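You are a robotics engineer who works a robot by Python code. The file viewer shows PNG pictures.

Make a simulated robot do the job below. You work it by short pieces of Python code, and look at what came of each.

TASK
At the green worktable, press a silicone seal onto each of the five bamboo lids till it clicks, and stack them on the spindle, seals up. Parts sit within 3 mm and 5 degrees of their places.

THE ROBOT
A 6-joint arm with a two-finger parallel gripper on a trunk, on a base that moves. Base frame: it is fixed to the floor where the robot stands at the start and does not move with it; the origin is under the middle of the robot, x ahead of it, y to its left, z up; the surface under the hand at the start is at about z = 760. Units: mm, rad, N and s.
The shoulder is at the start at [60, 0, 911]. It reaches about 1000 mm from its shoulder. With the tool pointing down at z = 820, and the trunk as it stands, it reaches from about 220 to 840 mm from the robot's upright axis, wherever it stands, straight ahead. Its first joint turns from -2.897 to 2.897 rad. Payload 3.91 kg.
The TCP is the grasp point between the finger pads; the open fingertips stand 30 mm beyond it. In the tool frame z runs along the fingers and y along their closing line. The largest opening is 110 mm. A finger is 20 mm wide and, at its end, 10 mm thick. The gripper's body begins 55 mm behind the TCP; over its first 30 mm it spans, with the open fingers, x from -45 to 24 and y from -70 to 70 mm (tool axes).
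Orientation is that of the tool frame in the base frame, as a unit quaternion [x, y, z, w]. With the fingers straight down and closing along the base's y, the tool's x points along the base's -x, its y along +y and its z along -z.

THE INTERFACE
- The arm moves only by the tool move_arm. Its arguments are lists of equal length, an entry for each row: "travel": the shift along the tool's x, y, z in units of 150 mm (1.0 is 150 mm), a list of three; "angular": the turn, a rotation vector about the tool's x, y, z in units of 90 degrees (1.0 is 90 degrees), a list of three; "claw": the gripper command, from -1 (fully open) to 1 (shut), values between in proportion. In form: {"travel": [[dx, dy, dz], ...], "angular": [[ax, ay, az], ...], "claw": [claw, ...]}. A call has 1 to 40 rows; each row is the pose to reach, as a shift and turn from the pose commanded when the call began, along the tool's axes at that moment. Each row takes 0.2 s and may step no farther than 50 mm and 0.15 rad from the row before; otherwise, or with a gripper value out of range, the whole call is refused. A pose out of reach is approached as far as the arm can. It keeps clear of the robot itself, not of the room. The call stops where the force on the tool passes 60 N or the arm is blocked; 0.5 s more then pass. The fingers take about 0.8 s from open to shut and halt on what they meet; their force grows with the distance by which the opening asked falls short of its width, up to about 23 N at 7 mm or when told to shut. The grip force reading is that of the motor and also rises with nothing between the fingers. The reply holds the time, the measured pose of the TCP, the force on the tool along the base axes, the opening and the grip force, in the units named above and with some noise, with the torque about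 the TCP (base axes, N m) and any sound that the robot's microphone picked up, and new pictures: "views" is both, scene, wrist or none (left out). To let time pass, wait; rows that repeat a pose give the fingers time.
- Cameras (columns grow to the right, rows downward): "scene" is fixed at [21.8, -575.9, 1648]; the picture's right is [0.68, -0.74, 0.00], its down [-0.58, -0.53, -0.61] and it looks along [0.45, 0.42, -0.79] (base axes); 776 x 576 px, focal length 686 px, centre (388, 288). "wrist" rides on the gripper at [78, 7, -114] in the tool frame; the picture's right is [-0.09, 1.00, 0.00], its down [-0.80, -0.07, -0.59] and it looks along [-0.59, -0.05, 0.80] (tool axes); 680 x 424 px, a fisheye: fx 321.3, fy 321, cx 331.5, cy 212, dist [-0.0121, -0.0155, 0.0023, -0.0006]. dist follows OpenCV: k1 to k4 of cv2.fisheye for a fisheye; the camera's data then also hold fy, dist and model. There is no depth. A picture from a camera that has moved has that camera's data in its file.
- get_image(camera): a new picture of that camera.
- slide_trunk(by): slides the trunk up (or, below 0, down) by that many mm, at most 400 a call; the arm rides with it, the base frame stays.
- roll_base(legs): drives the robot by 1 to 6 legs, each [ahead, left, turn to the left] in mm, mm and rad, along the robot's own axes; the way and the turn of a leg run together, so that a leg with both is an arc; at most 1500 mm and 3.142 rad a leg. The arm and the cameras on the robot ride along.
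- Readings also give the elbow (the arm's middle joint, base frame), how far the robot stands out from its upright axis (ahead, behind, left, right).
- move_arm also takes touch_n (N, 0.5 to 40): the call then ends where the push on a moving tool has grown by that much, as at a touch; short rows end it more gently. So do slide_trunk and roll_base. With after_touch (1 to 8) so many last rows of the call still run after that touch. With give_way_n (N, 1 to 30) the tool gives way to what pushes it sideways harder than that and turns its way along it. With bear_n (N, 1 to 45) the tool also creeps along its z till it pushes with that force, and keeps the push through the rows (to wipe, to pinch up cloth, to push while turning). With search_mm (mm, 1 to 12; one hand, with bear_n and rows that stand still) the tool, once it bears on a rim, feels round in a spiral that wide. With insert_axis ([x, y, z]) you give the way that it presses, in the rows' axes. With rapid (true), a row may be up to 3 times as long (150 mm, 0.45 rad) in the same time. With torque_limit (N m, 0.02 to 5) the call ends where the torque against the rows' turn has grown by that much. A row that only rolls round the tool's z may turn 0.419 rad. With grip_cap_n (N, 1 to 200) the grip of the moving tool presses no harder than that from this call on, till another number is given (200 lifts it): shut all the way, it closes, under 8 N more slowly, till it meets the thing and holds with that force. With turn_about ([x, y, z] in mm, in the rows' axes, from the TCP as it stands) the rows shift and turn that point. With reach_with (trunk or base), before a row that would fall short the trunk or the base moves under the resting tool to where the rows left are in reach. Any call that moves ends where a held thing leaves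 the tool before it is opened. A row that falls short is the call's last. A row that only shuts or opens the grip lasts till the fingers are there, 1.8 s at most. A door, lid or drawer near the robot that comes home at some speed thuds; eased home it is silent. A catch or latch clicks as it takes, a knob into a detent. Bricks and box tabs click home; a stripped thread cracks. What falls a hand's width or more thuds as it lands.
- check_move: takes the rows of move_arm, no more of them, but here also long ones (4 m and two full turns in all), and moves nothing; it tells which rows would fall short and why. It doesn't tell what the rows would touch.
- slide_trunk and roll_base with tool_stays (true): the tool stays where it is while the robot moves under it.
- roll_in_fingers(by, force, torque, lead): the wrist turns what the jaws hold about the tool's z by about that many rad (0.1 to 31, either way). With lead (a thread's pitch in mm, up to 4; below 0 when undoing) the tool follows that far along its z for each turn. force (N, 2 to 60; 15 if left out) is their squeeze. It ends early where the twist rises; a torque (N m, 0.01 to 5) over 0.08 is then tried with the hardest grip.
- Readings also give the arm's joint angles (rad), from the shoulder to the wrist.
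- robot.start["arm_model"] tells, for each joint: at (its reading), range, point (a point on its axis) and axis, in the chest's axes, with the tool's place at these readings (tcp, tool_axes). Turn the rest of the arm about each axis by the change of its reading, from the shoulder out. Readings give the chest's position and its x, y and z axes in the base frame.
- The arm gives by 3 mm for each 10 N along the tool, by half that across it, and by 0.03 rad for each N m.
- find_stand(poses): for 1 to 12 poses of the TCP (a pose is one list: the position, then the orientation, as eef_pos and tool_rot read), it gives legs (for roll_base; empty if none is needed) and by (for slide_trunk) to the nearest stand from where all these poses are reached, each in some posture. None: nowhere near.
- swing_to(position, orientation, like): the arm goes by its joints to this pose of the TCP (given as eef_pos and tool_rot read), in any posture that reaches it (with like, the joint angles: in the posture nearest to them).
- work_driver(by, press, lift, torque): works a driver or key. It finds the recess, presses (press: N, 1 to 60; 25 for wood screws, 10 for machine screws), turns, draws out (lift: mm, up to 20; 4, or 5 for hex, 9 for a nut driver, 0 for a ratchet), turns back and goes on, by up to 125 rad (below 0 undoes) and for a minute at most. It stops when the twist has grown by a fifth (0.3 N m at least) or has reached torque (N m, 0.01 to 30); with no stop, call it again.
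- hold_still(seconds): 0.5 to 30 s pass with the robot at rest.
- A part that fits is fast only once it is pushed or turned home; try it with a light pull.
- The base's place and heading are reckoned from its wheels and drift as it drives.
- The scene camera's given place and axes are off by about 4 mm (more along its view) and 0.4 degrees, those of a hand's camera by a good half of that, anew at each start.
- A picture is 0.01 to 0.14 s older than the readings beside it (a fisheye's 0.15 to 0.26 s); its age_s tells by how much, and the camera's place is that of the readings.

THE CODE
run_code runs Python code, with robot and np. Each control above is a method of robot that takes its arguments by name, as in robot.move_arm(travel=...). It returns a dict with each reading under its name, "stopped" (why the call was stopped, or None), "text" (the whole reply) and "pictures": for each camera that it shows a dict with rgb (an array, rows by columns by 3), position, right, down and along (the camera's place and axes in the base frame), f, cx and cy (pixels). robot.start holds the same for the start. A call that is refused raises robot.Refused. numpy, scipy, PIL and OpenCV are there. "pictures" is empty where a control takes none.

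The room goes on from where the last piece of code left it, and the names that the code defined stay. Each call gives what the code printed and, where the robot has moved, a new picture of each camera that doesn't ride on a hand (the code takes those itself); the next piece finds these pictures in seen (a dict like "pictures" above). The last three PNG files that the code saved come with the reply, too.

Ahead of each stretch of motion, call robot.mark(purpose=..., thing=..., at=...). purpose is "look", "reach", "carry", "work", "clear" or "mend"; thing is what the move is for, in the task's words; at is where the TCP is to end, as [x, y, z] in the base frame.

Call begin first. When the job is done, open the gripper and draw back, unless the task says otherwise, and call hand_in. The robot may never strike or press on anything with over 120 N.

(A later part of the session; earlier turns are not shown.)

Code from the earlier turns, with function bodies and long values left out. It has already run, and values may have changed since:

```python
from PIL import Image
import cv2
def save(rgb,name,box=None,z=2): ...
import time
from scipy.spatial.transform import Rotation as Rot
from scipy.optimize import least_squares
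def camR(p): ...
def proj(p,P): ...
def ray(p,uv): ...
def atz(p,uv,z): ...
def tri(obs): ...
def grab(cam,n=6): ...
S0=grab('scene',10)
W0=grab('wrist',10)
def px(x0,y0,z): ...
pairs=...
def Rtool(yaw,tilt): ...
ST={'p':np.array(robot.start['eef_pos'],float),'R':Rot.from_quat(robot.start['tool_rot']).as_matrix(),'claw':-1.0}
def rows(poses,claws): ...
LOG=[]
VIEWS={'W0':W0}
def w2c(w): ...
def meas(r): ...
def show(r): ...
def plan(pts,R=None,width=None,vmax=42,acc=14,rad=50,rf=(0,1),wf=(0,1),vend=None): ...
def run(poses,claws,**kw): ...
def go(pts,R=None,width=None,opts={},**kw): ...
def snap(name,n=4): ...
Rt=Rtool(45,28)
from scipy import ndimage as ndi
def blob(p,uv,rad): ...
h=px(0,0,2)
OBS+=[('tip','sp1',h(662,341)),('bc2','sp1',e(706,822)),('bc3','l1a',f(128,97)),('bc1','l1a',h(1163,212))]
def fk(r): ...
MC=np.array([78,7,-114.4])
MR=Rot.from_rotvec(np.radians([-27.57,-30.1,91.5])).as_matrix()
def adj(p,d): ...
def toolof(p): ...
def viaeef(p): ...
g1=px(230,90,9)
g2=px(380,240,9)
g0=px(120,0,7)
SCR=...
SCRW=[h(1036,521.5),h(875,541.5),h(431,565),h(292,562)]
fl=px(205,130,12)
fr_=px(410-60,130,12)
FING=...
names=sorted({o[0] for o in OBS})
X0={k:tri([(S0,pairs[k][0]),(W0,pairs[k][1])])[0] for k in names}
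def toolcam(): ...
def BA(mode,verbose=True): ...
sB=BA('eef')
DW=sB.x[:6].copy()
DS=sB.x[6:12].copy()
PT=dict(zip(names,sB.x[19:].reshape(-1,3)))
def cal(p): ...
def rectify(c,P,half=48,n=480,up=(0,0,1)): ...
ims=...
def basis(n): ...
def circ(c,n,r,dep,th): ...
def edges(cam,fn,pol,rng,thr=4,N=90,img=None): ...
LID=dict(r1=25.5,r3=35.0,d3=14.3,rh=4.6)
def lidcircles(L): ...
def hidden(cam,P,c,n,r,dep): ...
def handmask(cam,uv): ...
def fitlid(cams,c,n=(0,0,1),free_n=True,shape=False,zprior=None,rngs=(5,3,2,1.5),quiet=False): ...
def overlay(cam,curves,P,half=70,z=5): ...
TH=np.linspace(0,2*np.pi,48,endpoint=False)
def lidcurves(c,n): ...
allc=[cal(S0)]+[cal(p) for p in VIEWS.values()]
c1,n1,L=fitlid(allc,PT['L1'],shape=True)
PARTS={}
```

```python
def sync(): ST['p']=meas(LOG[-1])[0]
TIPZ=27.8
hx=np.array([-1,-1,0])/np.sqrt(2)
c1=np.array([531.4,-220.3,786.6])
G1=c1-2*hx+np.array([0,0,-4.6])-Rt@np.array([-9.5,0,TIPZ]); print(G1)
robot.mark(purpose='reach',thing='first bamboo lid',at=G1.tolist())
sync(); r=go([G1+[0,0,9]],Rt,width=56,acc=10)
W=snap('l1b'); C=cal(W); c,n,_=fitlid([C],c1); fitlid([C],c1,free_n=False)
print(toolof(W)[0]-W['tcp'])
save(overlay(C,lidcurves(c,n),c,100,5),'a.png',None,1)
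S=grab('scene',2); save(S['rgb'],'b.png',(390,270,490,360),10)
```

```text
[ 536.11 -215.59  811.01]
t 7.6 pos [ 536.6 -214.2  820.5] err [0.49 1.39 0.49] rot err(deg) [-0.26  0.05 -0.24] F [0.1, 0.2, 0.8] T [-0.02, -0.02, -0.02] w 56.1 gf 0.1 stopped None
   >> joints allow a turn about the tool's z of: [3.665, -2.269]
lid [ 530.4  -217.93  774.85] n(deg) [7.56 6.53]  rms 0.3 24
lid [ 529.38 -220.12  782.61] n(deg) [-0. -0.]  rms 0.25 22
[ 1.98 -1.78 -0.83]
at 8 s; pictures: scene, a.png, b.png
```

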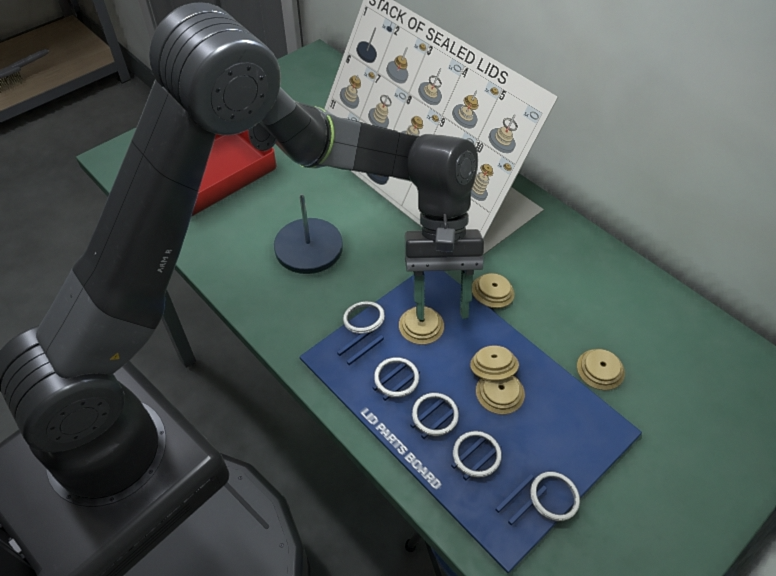

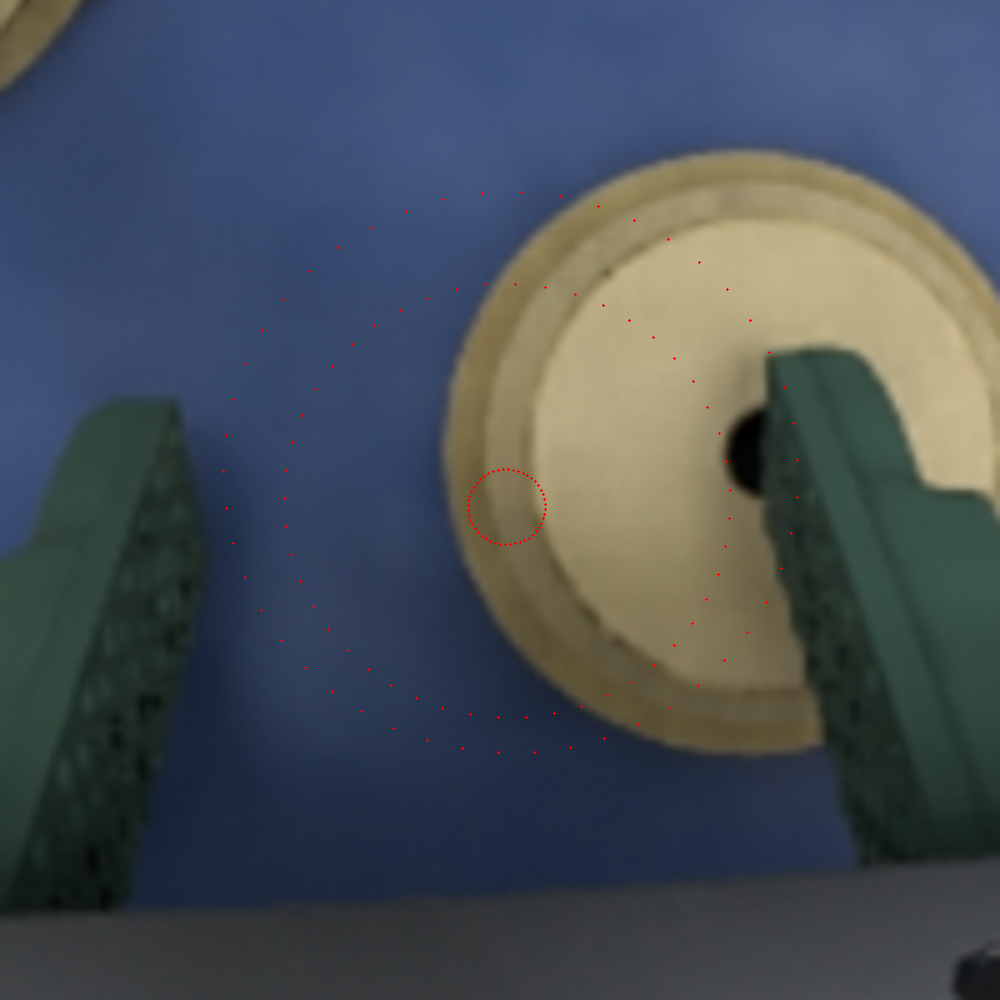

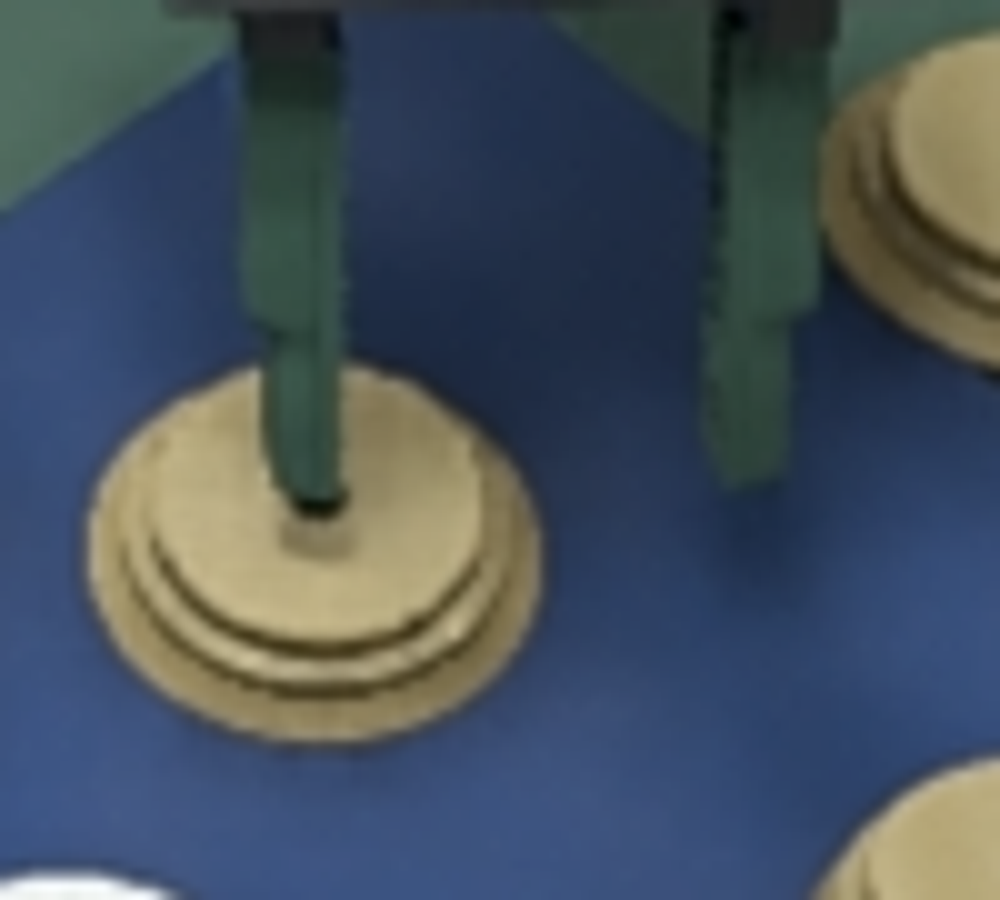

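```python
W=snap('l1b'); C=cal(W); Cc=adj(W,DW); S=grab('scene',2)
g=atz(cal(S),px(390,270,10)(318,500),786.6); print(g)
c1,_,_=fitlid([C],g,free_n=False); fitlid([C],g); fitlid([cal(S)],g,free_n=False,zprior=786.8)
for k in ['L3','L5']:
    print(k,PARTS[k][0]); 
    for cam in (cal(VIEWS['l1a']),C,adj(VIEWS['l1a'],DW),Cc): fitlid([cam],*PARTS[k],free_n=False,zprior=PARTS[k][0][2])
save(W['rgb'],'a.png',None,2)
save(np.clip(np.abs(S['rgb']-S0['rgb'])*3,0,255),'b.png',None,1.5)
print(LOG[-1]['text'])
```

```text
[ 507.51 -201.47  786.6 ]
lid [ 507.54 -200.79  785.88] n(deg) [0. 0.]  rms 0.22 158
lid [ 507.52 -200.65  786.  ] n(deg) [-0.04  0.68]  rms 0.2 158
lid [ 507.51 -201.55  786.8 ] n(deg) [-0. -0.]  rms 0.23 169
L3 [ 524.55 -325.44  796.66]
lid [ 524.49 -325.34  796.66] n(deg) [ 9.63 17.05]  rms 0.2 204
lid [ 523.9  -324.6   796.66] n(deg) [ 9.63 17.05]  rms 0.26 173
lid [ 525.26 -327.07  796.66] n(deg) [ 9.63 17.06]  rms 0.19 204
lid [ 525.72 -325.81  796.66] n(deg) [ 9.63 17.05]  rms 0.3 172
L5 [ 634.28 -445.56  778.83]
lid [ 634.17 -445.24  778.83] n(deg) [-1.02  0.52]  rms 0.24 176
lid [ 633.   -444.34  778.83] n(deg) [-1.02  0.52]  rms 0.26 175
lid [ 635.16 -447.25  778.83] n(deg) [-1.02  0.53]  rms 0.24 175
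lid [ 634.39 -444.97  778.83] n(deg) [-1.02  0.52]  rms 0.29 175
time: 7.6
eef_pos: [536.6, -214.2, 820.5]
tool_rot: [-0.369, 0.897, -0.094, -0.225]
contact_force: [0.1, 0.2, 0.8]
wrist_torque: [-0.02, -0.02, -0.02]
width: 56.1
gripper_force: 0.1
joint angles: [0.157, 0.838, 0.0, 1.374, -0.414, 1.26, -0.745]
elbow: [344.6, -45.6, 1235.6]
joints allow a turn about the tool's z of: [3.665, -2.269]
trunk travel left (down, up): [-326.0, 214.0]
robot x, y, heading: [0.9, -0.6, -0.001]
stands out: [657.0, 280.0, 280.0, 280.0]
chest position: [2.7, -0.8, 910.9]
chest axes: [[1.0, 0.0, -0.0015], [0.0, 1.0, 0.0004], [0.0015, -0.0004, 1.0]]
at 8 s; pictures: a.png, b.png
```

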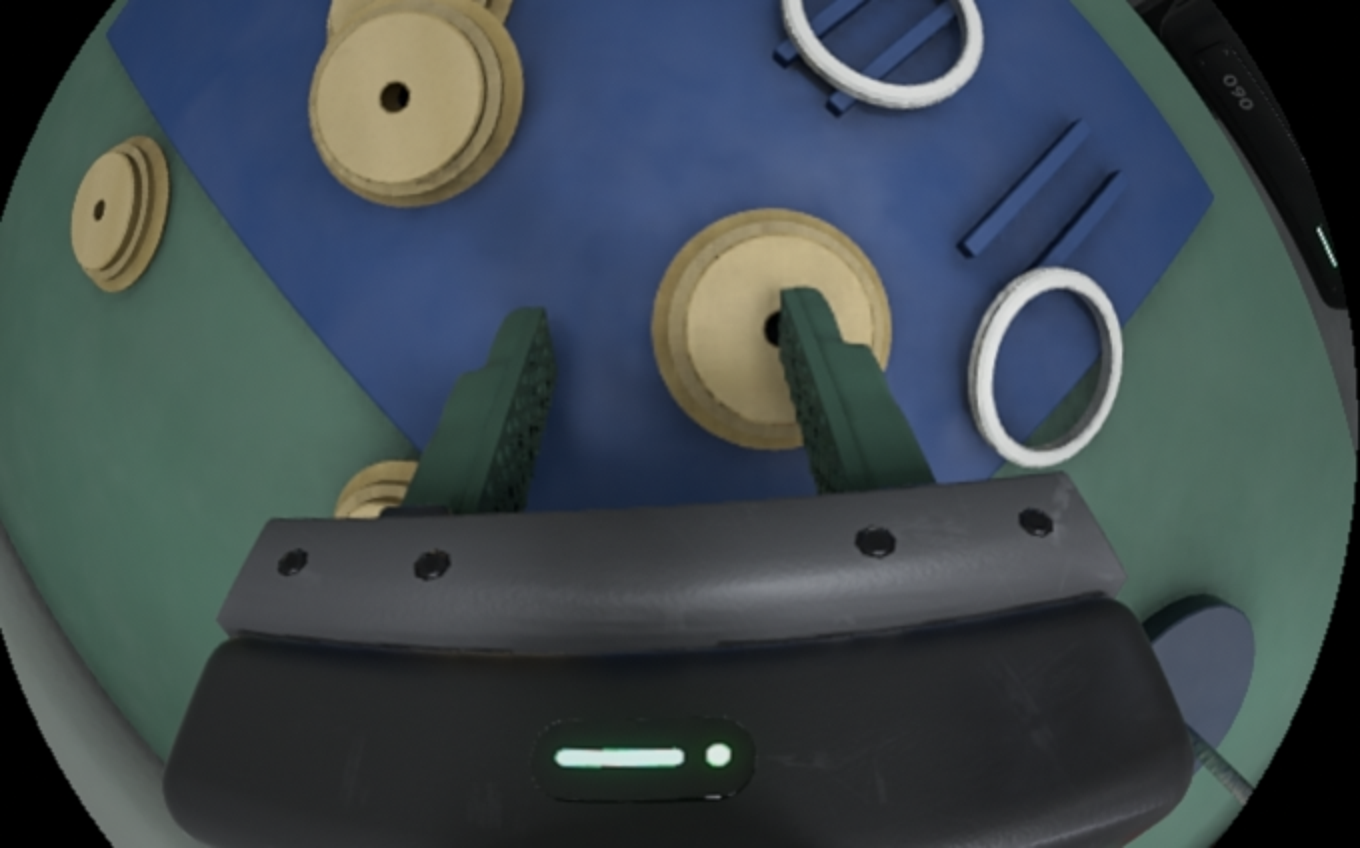

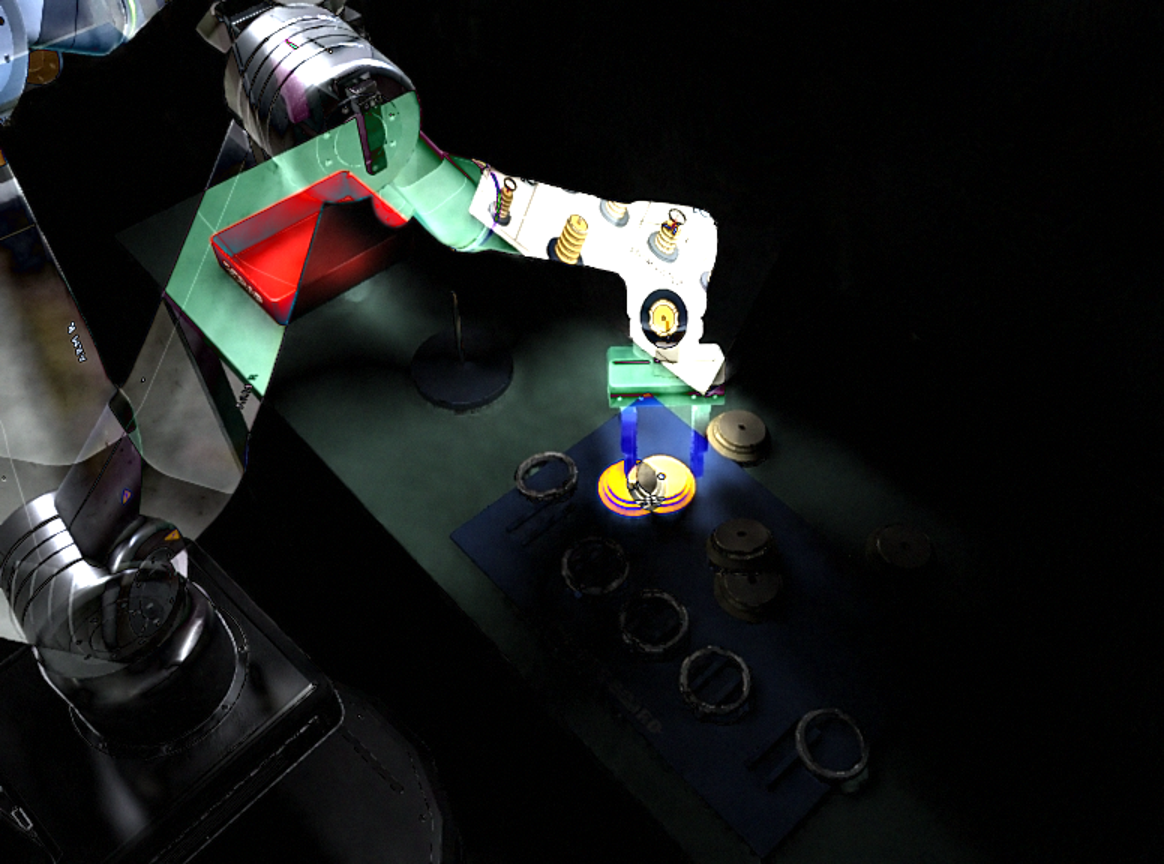

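```python
c1=np.array([507.5,-200.75,786.0])
G1=c1-2*hx+np.array([0,0,-4.6])-Rt@np.array([-9.5,0,TIPZ]); print(G1)
robot.mark(purpose='reach',thing='first bamboo lid',at=G1.tolist())
sync(); r=go([(ST['p']+G1+[0,0,9])/2+[0,0,4],G1+[0,0,8]],Rt,acc=10)
W=snap('l1c'); C=cal(W); c,n,_=fitlid([C],c1); c,_,_=fitlid([C],c1,free_n=False)
print(toolof(W)[0]-W['tcp'])
print('to go',c-2*hx+np.array([0,0,-4.6])-toolof(W)[1]@np.array([-9.5,0,TIPZ])-W['tcp'])
save(overlay(C,lidcurves(c,n),c,100,5),'a.png',None,1)
S=grab('scene',2); save(S['rgb'],'b.png',(370,270,470,360),10)
```

```text
[ 512.21 -196.04  810.41]
t 8.7 pos [ 512.5 -198.1  818.6] err [ 0.29 -2.06  0.19] rot err(deg) [-0.34  0.02 -0.11] F [-0.7, 0.1, -0.6] T [-0.04, 0.0, 0.0] w 56.1 gf 0.1 stopped None
   >> joints allow a turn about the tool's z of: [3.665, -2.269]
lid [ 505.18 -200.51  786.02] n(deg) [-0.13  0.33]  rms 0.24 187
lid [ 505.21 -200.58  786.04] n(deg) [-0.  0.]  rms 0.24 187
[ 2.5   0.21 -1.31]
to go [-2.64  2.32 -8.15]
at 9 s; pictures: scene, a.png, b.png
```

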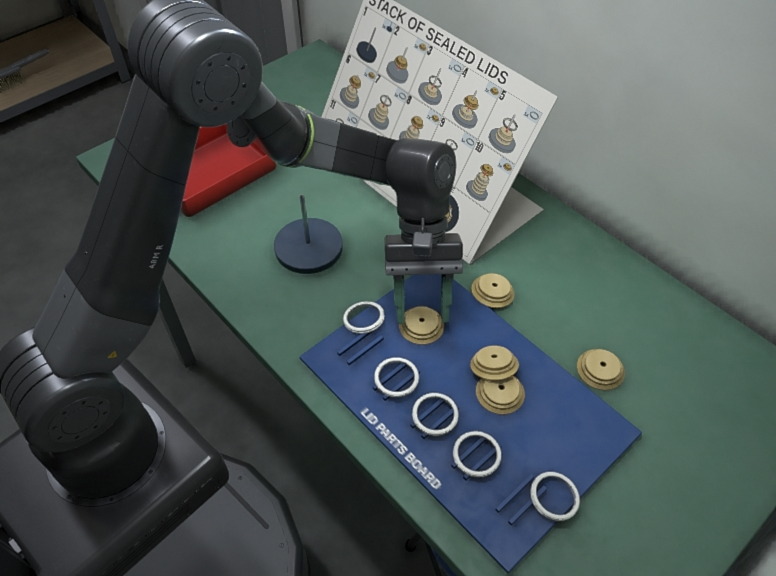

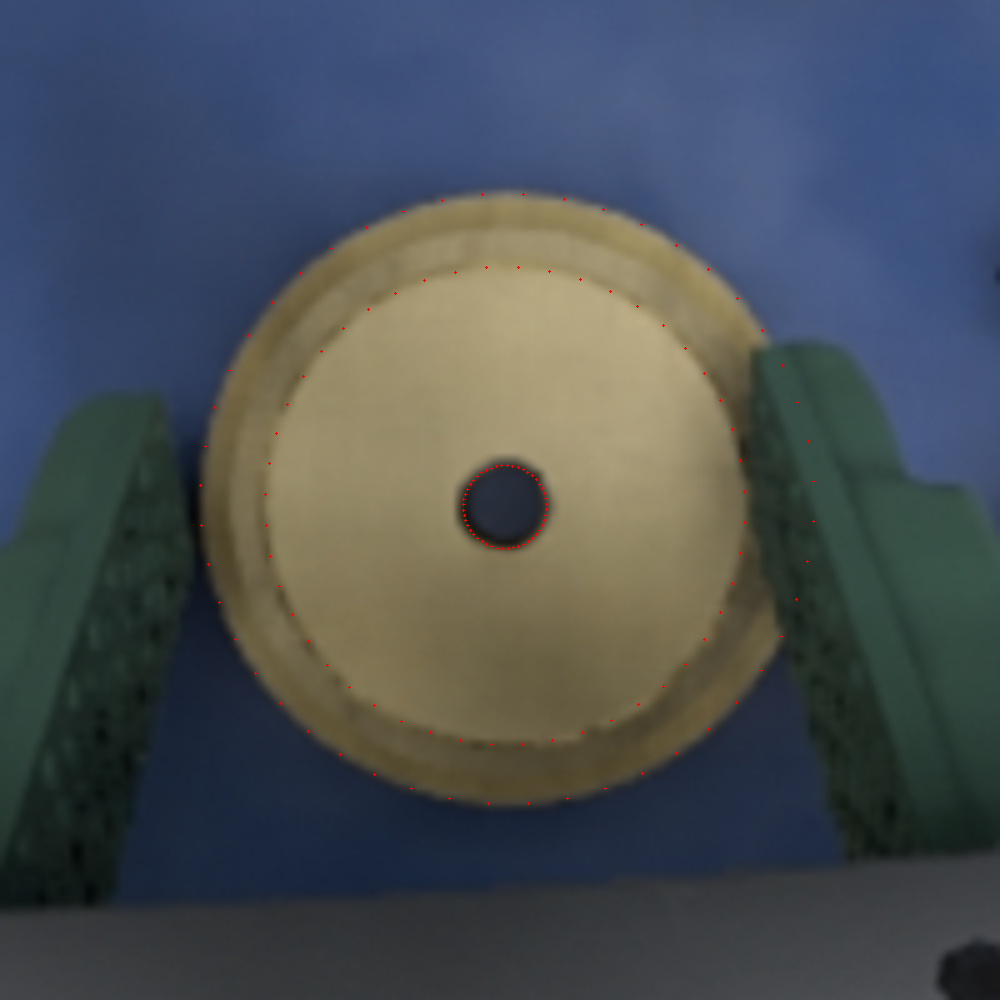

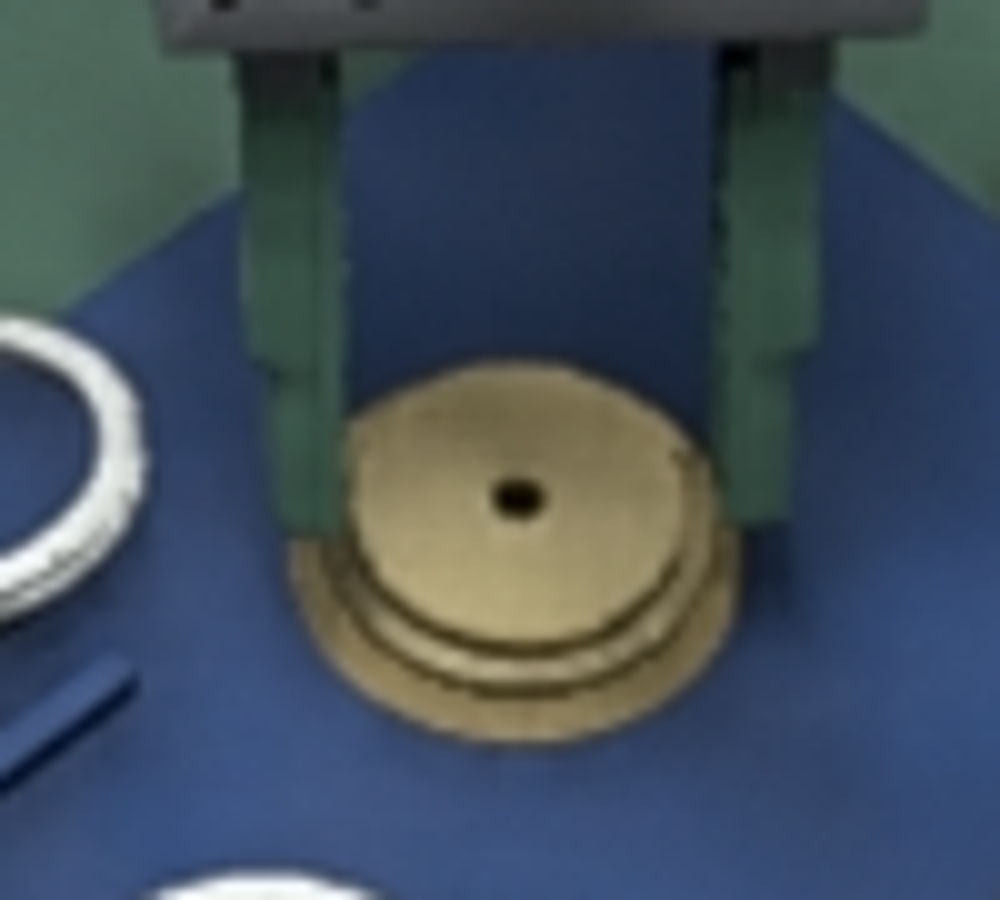

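```python
for i in range(3):
    r=robot.get_image(camera='wrist'); p=r['pictures']['wrist']; p['rgb']=p['rgb'].astype(float); p['tcp'],p['Rt']=meas(LOG[-1]); p['width']=56
    print(p['position'],p['age_s'],toolof(p)[0]); fitlid([cal(p)],c1,free_n=False); time.sleep(0.5)
for r in LOG: print(r['time'],r['eef_pos'],fk(r),r['joint angles'])
for n_,p in VIEWS.items(): print(n_,toolof(p)[0])
```

```text
[ 499.  -203.2  954.9] 0.21 [ 515.   -197.89  817.29]
lid [ 505.2  -200.58  785.98] n(deg) [-0.  0.]  rms 0.24 187
[ 499.  -203.2  954.9] 0.21 [ 515.   -197.89  817.29]
lid [ 505.2  -200.58  786.06] n(deg) [-0.  0.]  rms 0.24 187
[ 499.  -203.2  954.9] 0.21 [ 515.   -197.89  817.29]
lid [ 505.2  -200.58  786.01] n(deg) [-0.  0.]  rms 0.24 187
3.1 [506.1, 57.1, 967.2] [505.5   56.53 969.19] [-0.36, 0.581, 0.0, 1.311, -0.195, 1.698, -0.405]
6.4 [531.2, -213.6, 851.0] [ 532.5  -214.69  851.42] [0.157, 0.782, 0.0, 1.37, -0.401, 1.314, -0.773]
7.6 [536.6, -214.2, 820.5] [ 537.93 -216.4   820.09] [0.157, 0.838, 0.0, 1.374, -0.414, 1.26, -0.745]
8.7 [512.5, -198.1, 818.6] [ 514.18 -198.54  818.38] [0.131, 0.792, 0.0, 1.473, -0.412, 1.216, -0.702]
W0 [ 487.42  181.65 1042.64]
sp1 [506.21  56.74 967.48]
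l1a [ 531.94 -215.11  851.47]
l1b [ 538.58 -215.98  819.67]
l1c [ 515.   -197.89  817.29]
at 9 s; pictures: none, as the robot has not moved
```

```python
def togo(c,W,off=2,dz=-4.6): return c-off*hx+np.array([0,0,dz])-toolof(W)[1]@np.array([-9.5,0,TIPZ])-W['tcp']
dl=togo(c,W); p0=ST['p'].copy(); lat=np.r_[dl[:2],0]
ps=[p0+lat*0.6+[0,0,-0.5],p0+lat+[0,0,-1.5]]+[p0+lat+[0,0,-z] for z in np.arange(2.5,11.6,1.0)]
r=run([(p,Rt) for p in ps],[ST['claw']]*len(ps),touch_n=2.5)
print(fk(r))
W=snap('l1d'); C=cal(W); c,n,_=fitlid([C],c1); c,_,_=fitlid([C],c1,free_n=False)
print(toolof(W)[0]); print('to go',togo(c,W))
save(overlay(C,lidcurves(c,n),c,100,5),'a.png',None,1)
S=grab('scene',2); save(S['rgb'],'b.png',(370,270,470,360),10)
```

```text
t 11.5 pos [ 509.4 -193.2  811.6] err [-0.17  0.52  4.69] rot err(deg) [-0.26  0.05 -0.24] F [0.3, 0.3, -0.3] T [0.03, -0.01, -0.05] w 56.1 gf 0.1 stopped stopped in row 11: the force on the tool changed by as much as was asked; the commanded pose now lies on the row's line, as far along as the tool got
   >> joints allow a turn about the tool's z of: [3.665, -2.269]
   >> stopped in row 11: the force on the tool changed by as much as was asked; the commanded pose now lies on the row's line, as far along as the tool got
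[ 511.03 -194.52  810.27]
lid [ 505.21 -200.62  788.02] n(deg) [ 0.35 -0.02]  rms 0.23 179
lid [ 505.12 -200.61  787.94] n(deg) [0. 0.]  rms 0.24 180
[ 510.83 -193.71  808.47]
to go [ 0.41 -2.61  0.74]
at 11 s; pictures: scene, a.png, b.png
```

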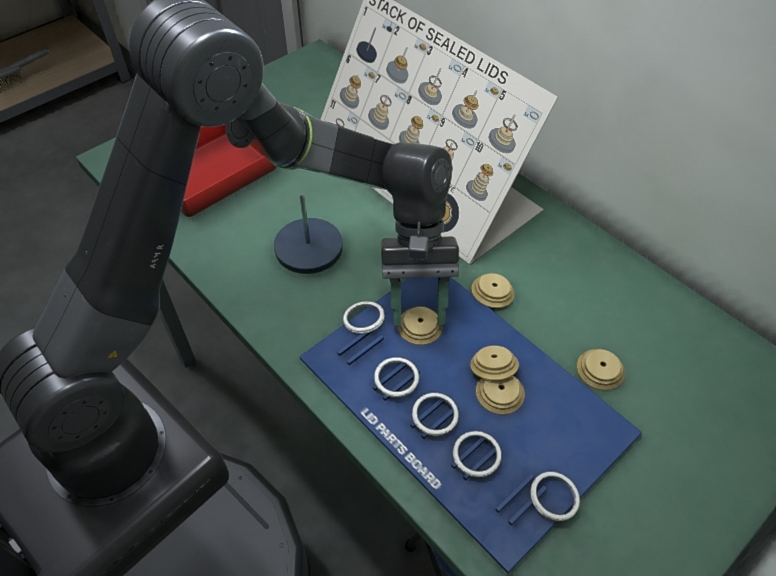

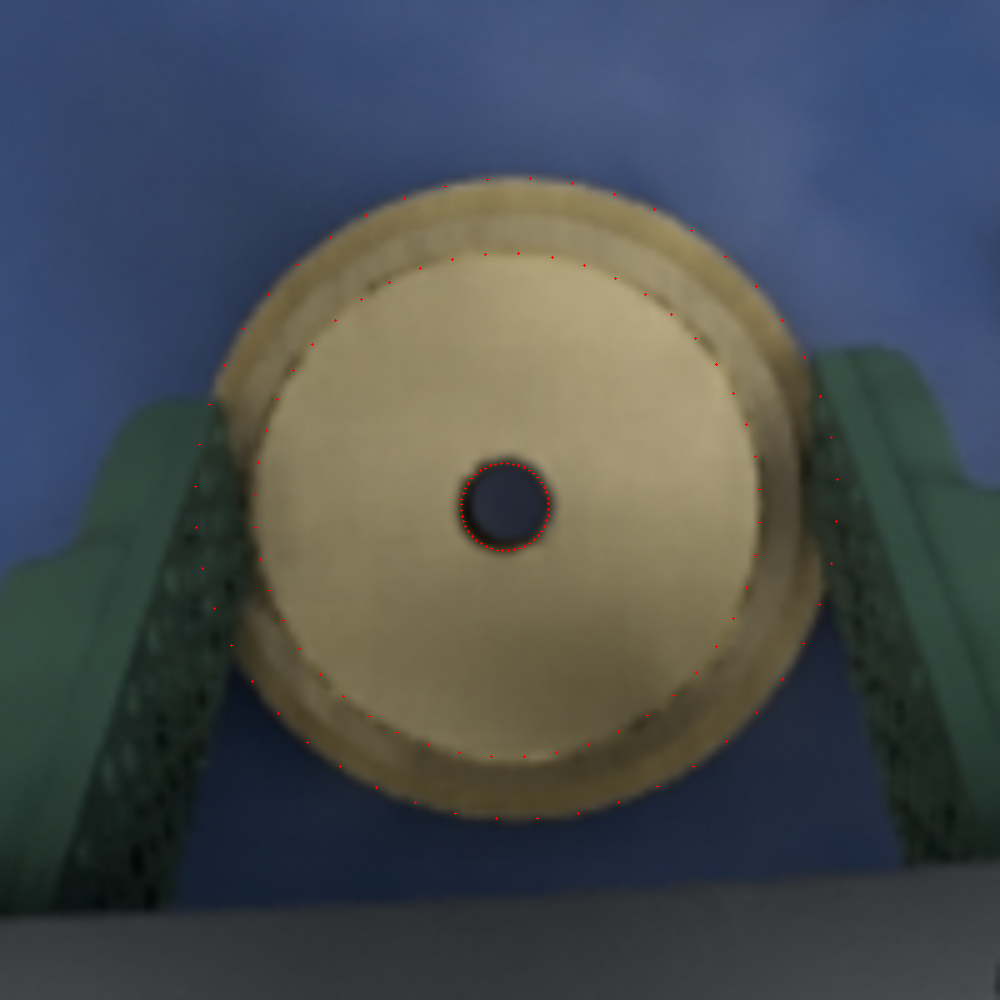

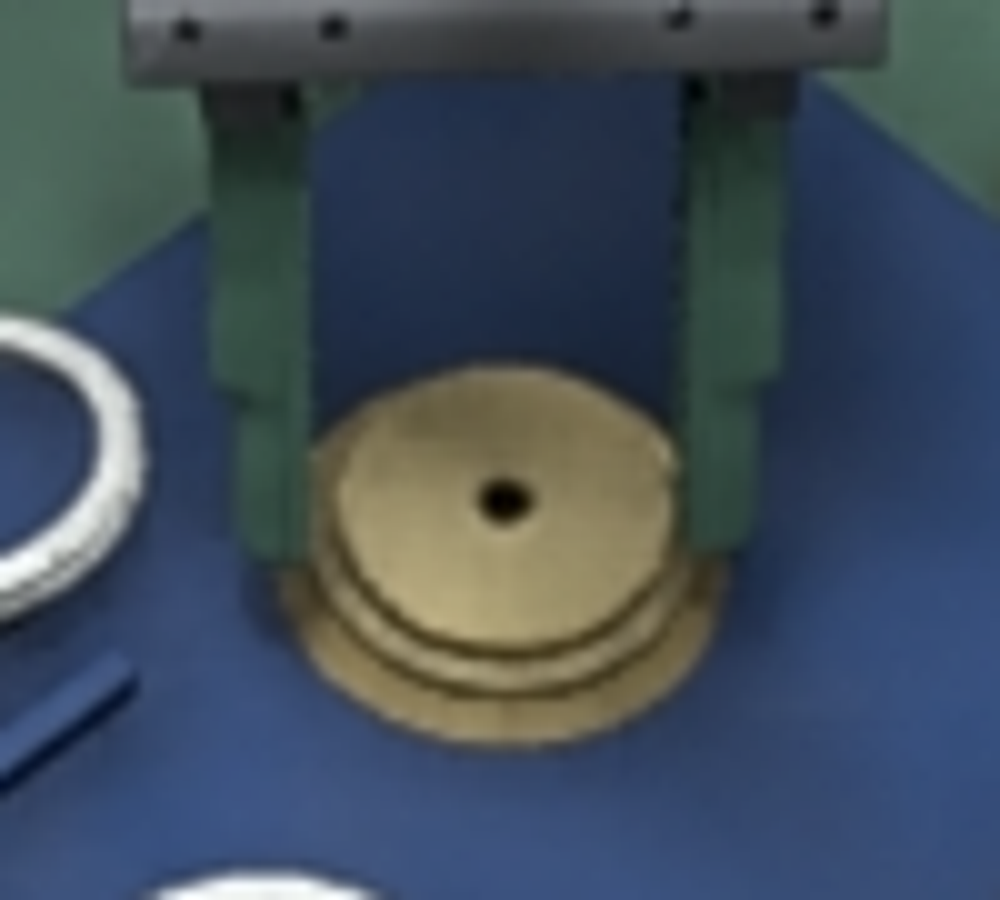

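```python
ST['p']=np.r_[(p0+lat)[:2],810.0]; ST['R']=Rt.copy()
def run(poses,claws,**kw):
    start=(ST['p'].copy(),ST['R'].copy())
    r=robot.move_arm(**rows(poses,claws),**kw); LOG.append(r)
    ST['p'],ST['R']=poses[-1][0].copy(),poses[-1][1].copy(); ST['claw']=claws[-1]
    show(r)
    if r['stopped']:
        m=meas(r)[0]; best=None; L_=[start]+list(poses)
        for (a_,Ra),(b_,Rb) in zip(L_[:-1],L_[1:]):
            t=np.clip((m-a_)@(b_-a_)/max((b_-a_)@(b_-a_),1e-9),0,1); q=a_+t*(b_-a_)
            if best is None or np.linalg.norm(q-m)<best[0]: best=(np.linalg.norm(q-m),q,Ra@Rot.from_rotvec(t*Rot.from_matrix(Ra.T@Rb).as_rotvec()).as_matrix())
        ST['p'],ST['R']=best[1],best[2]
    return r
def grip(width,shift=(0,0,0),n=1,**kw): return run([(ST['p']+np.array(shift,float),ST['R'])]*n,[w2c(width)]*n,**kw)
r=grip(38,(0,0,0.4))
W=snap('l1e'); C=cal(W); c,n,_=fitlid([C],c1+[-3,3,1])
def inhand(c,n,W): R=toolof(W)[1]; return R.T@(c-W['tcp']),R.T@n
print(inhand(c,n,W))
save(overlay(C,lidcurves(c,n),c,100,5),'a.png',None,1)
ims=[rectify(cal(p),np.array([502,48,840.]),70,600) for p in (S0,W0)]+[rectify(cal(VIEWS['sp1']),np.array([502,48,880.]),15,600,up=(1,0,0))]
save(np.hstack(ims),'b.png',None,1)
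```

```text
t 12.2 pos [ 511.4 -195.6  810.9] err [ 1.83 -1.88  0.5 ] rot err(deg) [-0.31  0.16 -0.25] F [0.3, -0.1, -0.1] T [-0.01, 0.03, 0.0] w 50.8 gf 23.0 stopped None
   >> joints allow a turn about the tool's z of: [3.665, -2.269]
lid [ 506.1  -201.06  786.9 ] n(deg) [-0.05  0.38]  rms 0.22 169
(array([-4.58, -0.06, 24.76]), array([ 0.47,  0.  , -0.88]))
view angle 44.5 dist 1122.0
view angle 27.9 dist 356.0
view angle 2.9 dist 222.0
at 12 s; pictures: scene, a.png, b.png
```

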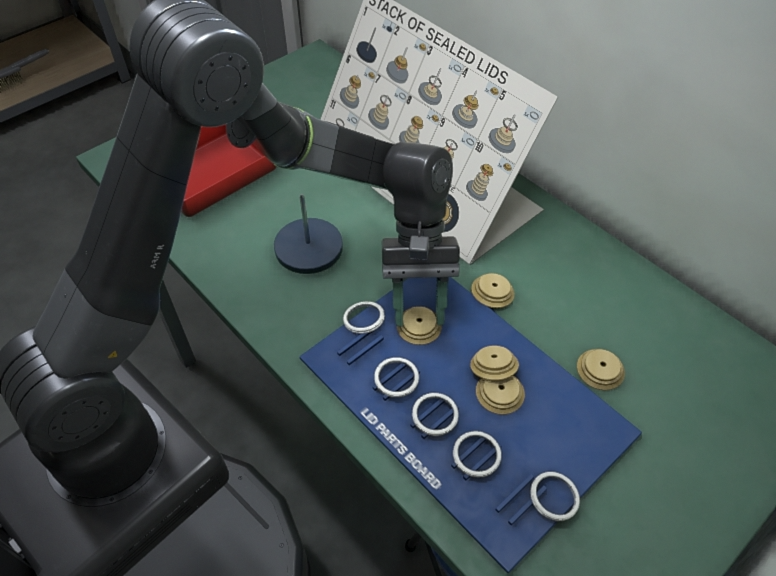

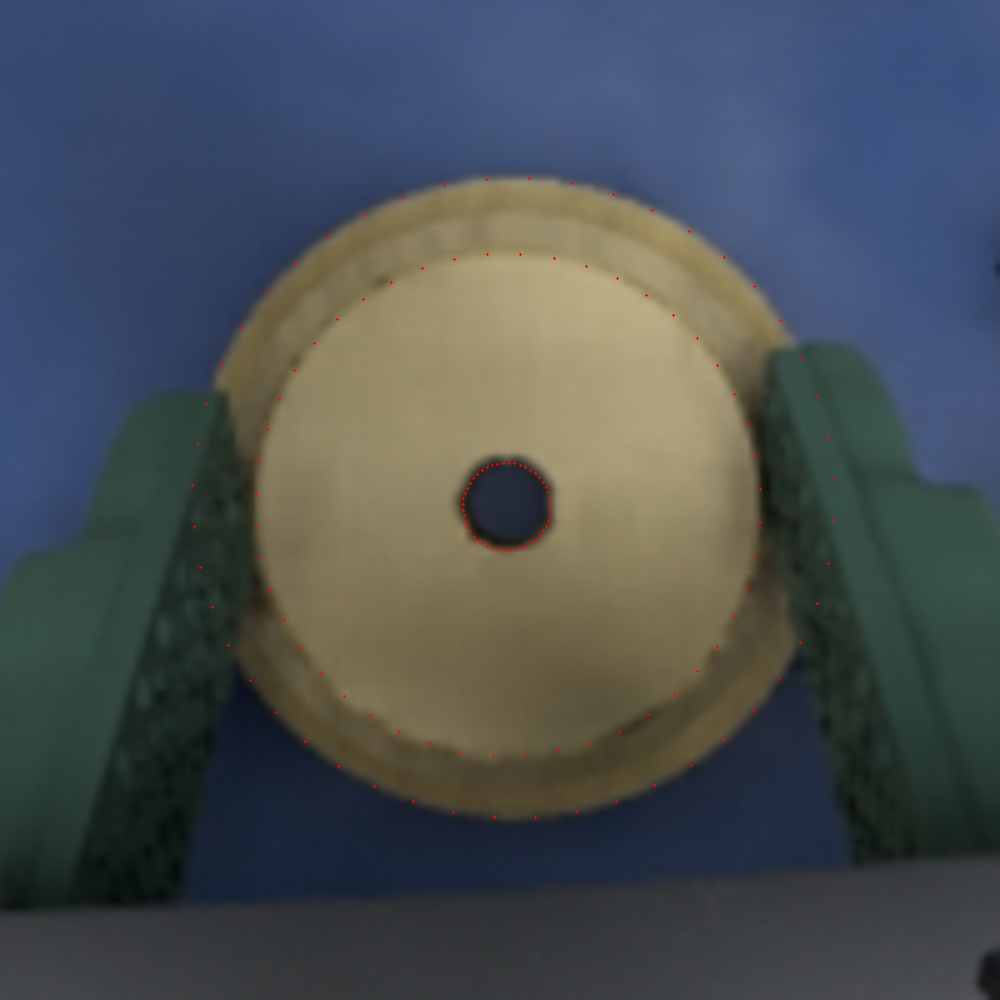

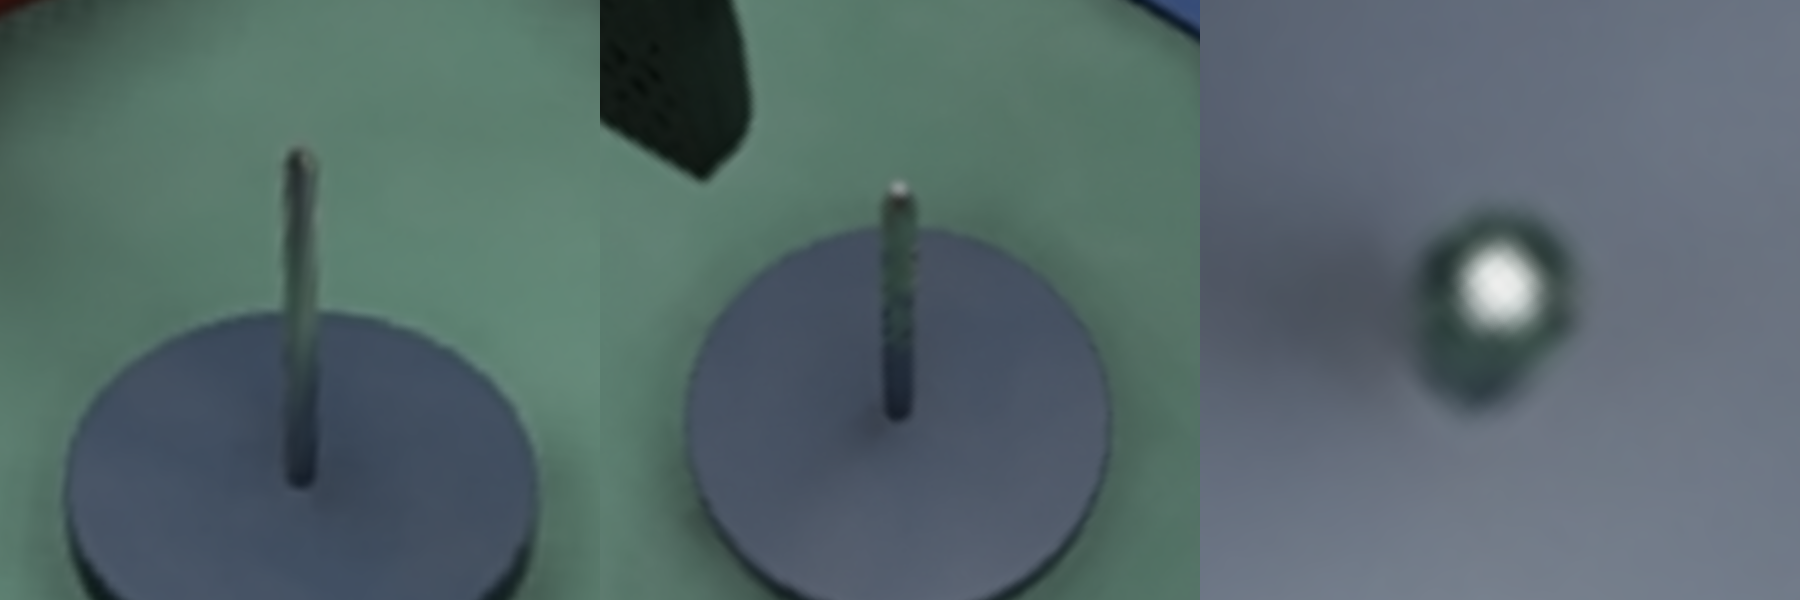

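```python
def fitbase(cams,c,r0,free_r=True,zfix=None,rngs=(5,3,1.5),mask=None,quiet=False):
    x=np.r_[c,r0]; x0=x.copy()
    for rng in rngs:
        E=[]
        for cam in cams:
            im=cam['rgb']; g=(im[...,2]-im[...,1])*2
            e_=edges(cam,lambda th:circ(x[:3],(0,0,1),x[3],0,th),-1,rng,thr=3,N=180,img=g)
            e_=e_[~handmask(cam,e_[:,1:3])]
            d_=cam['position'][:2]-x[:2]; e_=e_[(np.cos(e_[:,0])*d_[0]+np.sin(e_[:,0])*d_[1])<x[3]]
            if mask is not None: e_=e_[~hidden(cam,circ(x[:3],(0,0,1),x[3],0,e_[:,0]),*mask)]
            E.append((cam,e_))
        def res(y):
            o=[((proj(cam,circ(y[:3],(0,0,1),y[3],0,e_[:,0]))-e_[:,1:3])*e_[:,3:5]).sum(1) for cam,e_ in E]
            o.append([(y[3]-x0[3])*(0.001 if free_r else 1000)]); o.append([0 if zfix is None else (y[2]-zfix)*1000]); return np.concatenate(o)
        s=least_squares(res,x,loss='soft_l1',f_scale=0.3); x=s.x
    if not quiet: print('base',x,np.sqrt(np.mean(s.fun**2)).round(2),len(s.fun))
    return x
B=fitbase([cal(S0),cal(W0),cal(VIEWS['sp1'])],[502,48,775],57)
for v in (S0,W0,VIEWS['sp1']): fitbase([cal(v)],B[:3],B[3],False,B[2])
def go(pts,R=None,width=None,opts={},settle=0,**kw):
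    ps,cl=plan(pts,R,width,**kw); return run(ps+[ps[-1]]*settle,cl+[cl[-1]]*settle,**opts)
hc,hn=inhand(c,n,W)
TIP=np.array([502.2,48.0,888.5])
H=TIP+[0,0,25]-Rt@hc; print(H)
robot.mark(purpose='carry',thing='first bamboo lid',at=(H-[0,0,122]).tolist())
r=go([ST['p']+[0,0,140],H+[0,0,14],H],Rt,rad=[70,7],settle=2)
def errs(W): print('offsets eef',W['tcp']-ST['p'],'cam',toolof(W)[0]-ST['p'],'fk',fk(LOG[-1])-ST['p'])
W=snap('l1f'); errs(W); C=cal(W); c,n,_=fitlid([C],W['tcp']+toolof(W)[1]@hc); print(inhand(c,n,W))
save(np.hstack([overlay(C,lidcurves(c,n),c,100,4),overlay(C,[circ(TIP,(0,0,1),4,0,TH),circ(c,n,4.5,25,TH[::4])],c,20,20)]),'a.png',None,1)
S=grab('scene',2); save(S['rgb'],'b.png',(250,130,360,280),7)
```

```text
base [502.73  48.35 776.57  57.74] 0.21 380
base [502.65  48.58 776.57  57.74] 0.11 95
base [502.37  48.42 776.57  57.74] 0.22 108
base [502.85  48.31 776.57  57.74] 0.16 182
[507.52  53.4  937.51]
t 15.7 pos [508.4  52.1 937.4] err [ 0.88 -1.3  -0.11] rot err(deg) [-0.41  0.11 -0.23] F [0.4, -0.4, -0.6] T [0.02, -0.02, -0.01] w 50.8 gf 23.2 stopped None
   >> mean force: [0.34, 0.14, -0.32]
   >> joints allow a turn about the tool's z of: [3.316, -2.618]
offsets eef [ 0.88 -1.3  -0.11] cam [ 0.05 -0.59 -0.15] fk [-2.1  -1.5   0.23]
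lid [503.2   46.56 913.3 ] n(deg) [0.32 0.23]  rms 0.24 168
(array([-4.66, -0.18, 24.83]), array([ 0.47, -0.  , -0.89]))
at 16 s; pictures: scene, a.png, b.png
```

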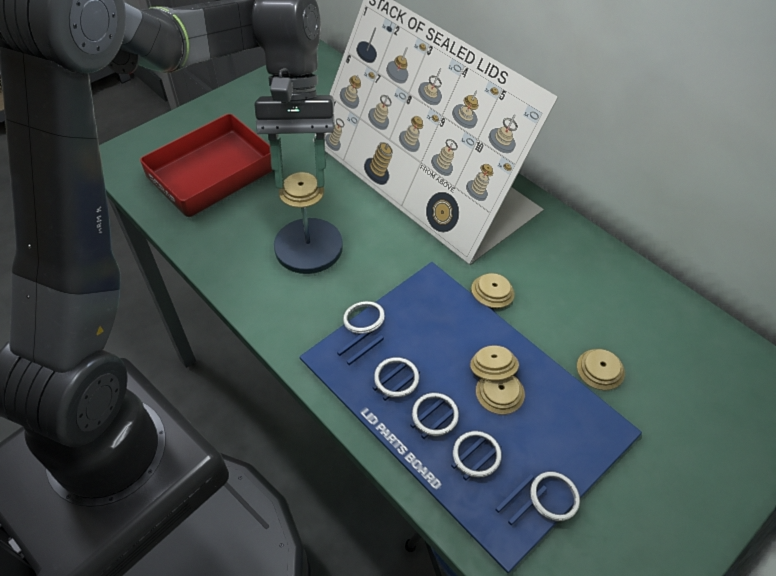

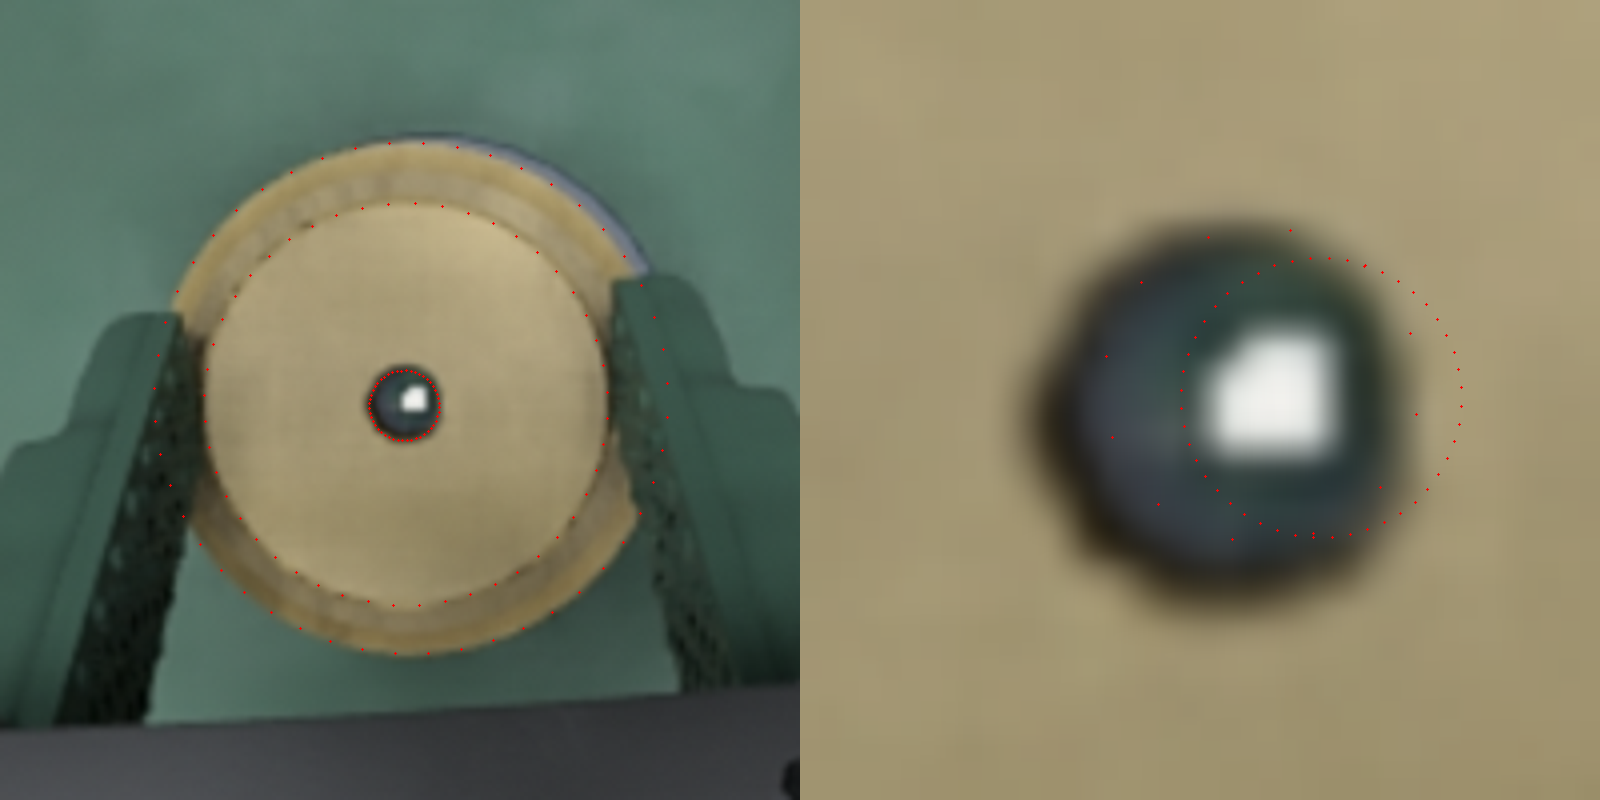

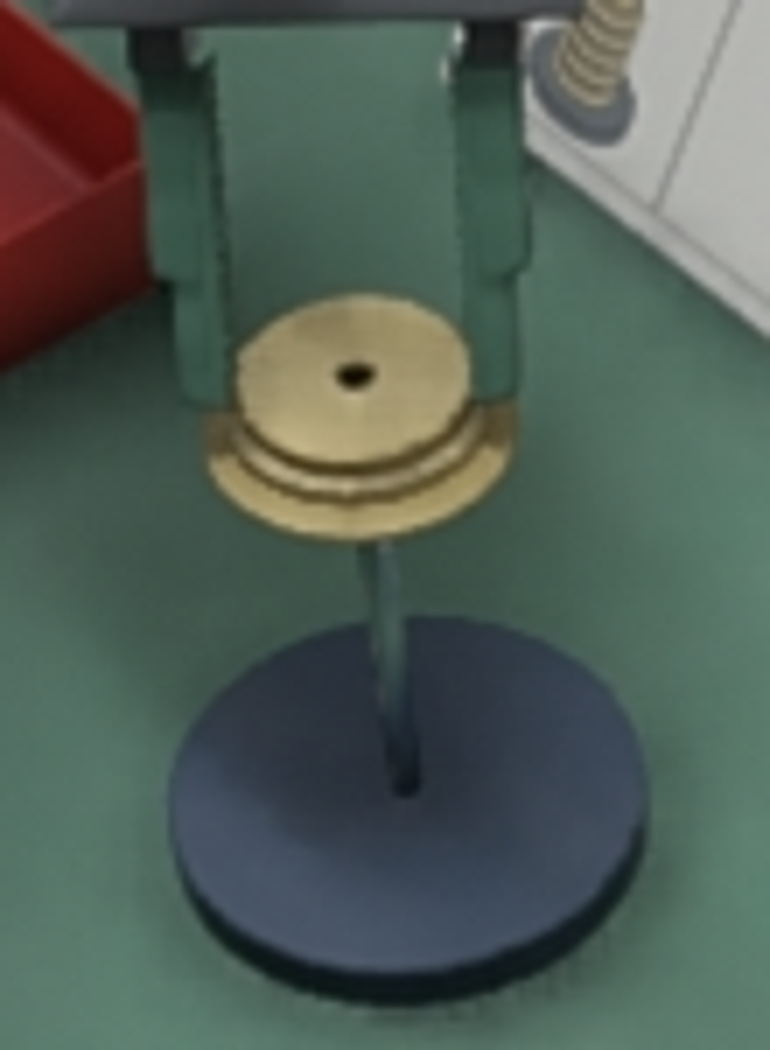

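```python
def findtip(C,c,n,ztip=888.5):
    u,v=proj(C,c)[0]; ys,xs=np.mgrid[-7:7.1:.25,-7:7.1:.25]; val=ndi.map_coordinates(C['rgb'][...,2],[ys+v,xs+u],order=1)
    w=np.clip(val-150,0,None)*(np.hypot(xs,ys)<7)
    if w.sum()<1: return None
    T=atz(C,(u+(w*xs).sum()/w.sum(),v+(w*ys).sum()/w.sum()),ztip); return T-(c-n*(c[2]-ztip))
dl=findtip(C,c,n); print(dl)
p0=ST['p']+np.r_[dl[:2],0]
zs=[1,3,6,9,13]+list(np.linspace(18,108,19))+[111.5,114]+list(np.arange(115.5,124,1.2))
r=run([(p0-[0,0,z],Rt) for z in zs],[ST['claw']]*len(zs),touch_n=5)
print(ST['p'],p0)
W=snap('l1g'); errs(W); C=cal(W); c,n,_=fitlid([C],W['tcp']+toolof(W)[1]@hc); print(inhand(c,n,W)); fitbase([C],B[:3],B[3],False)
save(W['rgb'],'a.png',(150,0,510,330),3)
S=grab('scene',2); save(S['rgb'],'b.png',(250,130,360,280),7); fitbase([cal(S)],B[:3],B[3],False,B[2])
```

```text
[ 0.01  0.47 -0.  ]
t 18.4 pos [508.3  53.6 905. ] err [ 0.78 -0.27 91.39] rot err(deg) [-0.03  0.15 -0.19] F [-1.6, 1.6, -0.8] T [0.05, 0.02, 0.0] w 50.7 gf 22.8 stopped stopped in row 11: the force on the tool changed by as much as was asked; the commanded pose now lies on the row's line, as far along as the tool got
   >> joints allow a turn about the tool's z of: [3.316, -2.618]
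   >> stopped in row 11: the force on the tool changed by as much as was asked; the commanded pose now lies on the row's line, as far along as the tool got
[507.52  53.87 905.  ] [507.52  53.87 937.51]
offsets eef [ 0.78 -0.27  0.  ] cam [ 1.93 -1.52  1.44] fk [-1.28 -1.55  1.01]
lid [503.07  47.97 880.79] n(deg) [-0.7  -1.56]  rms 0.23 159
(array([-4.6 , -0.37, 24.98]), array([ 0.49, -0.01, -0.87]))
base [503.49  48.91 776.27  57.74] 0.27 86
base [502.57  48.47 776.57  57.74] 0.42 86
at 18 s; pictures: scene, a.png, b.png
```

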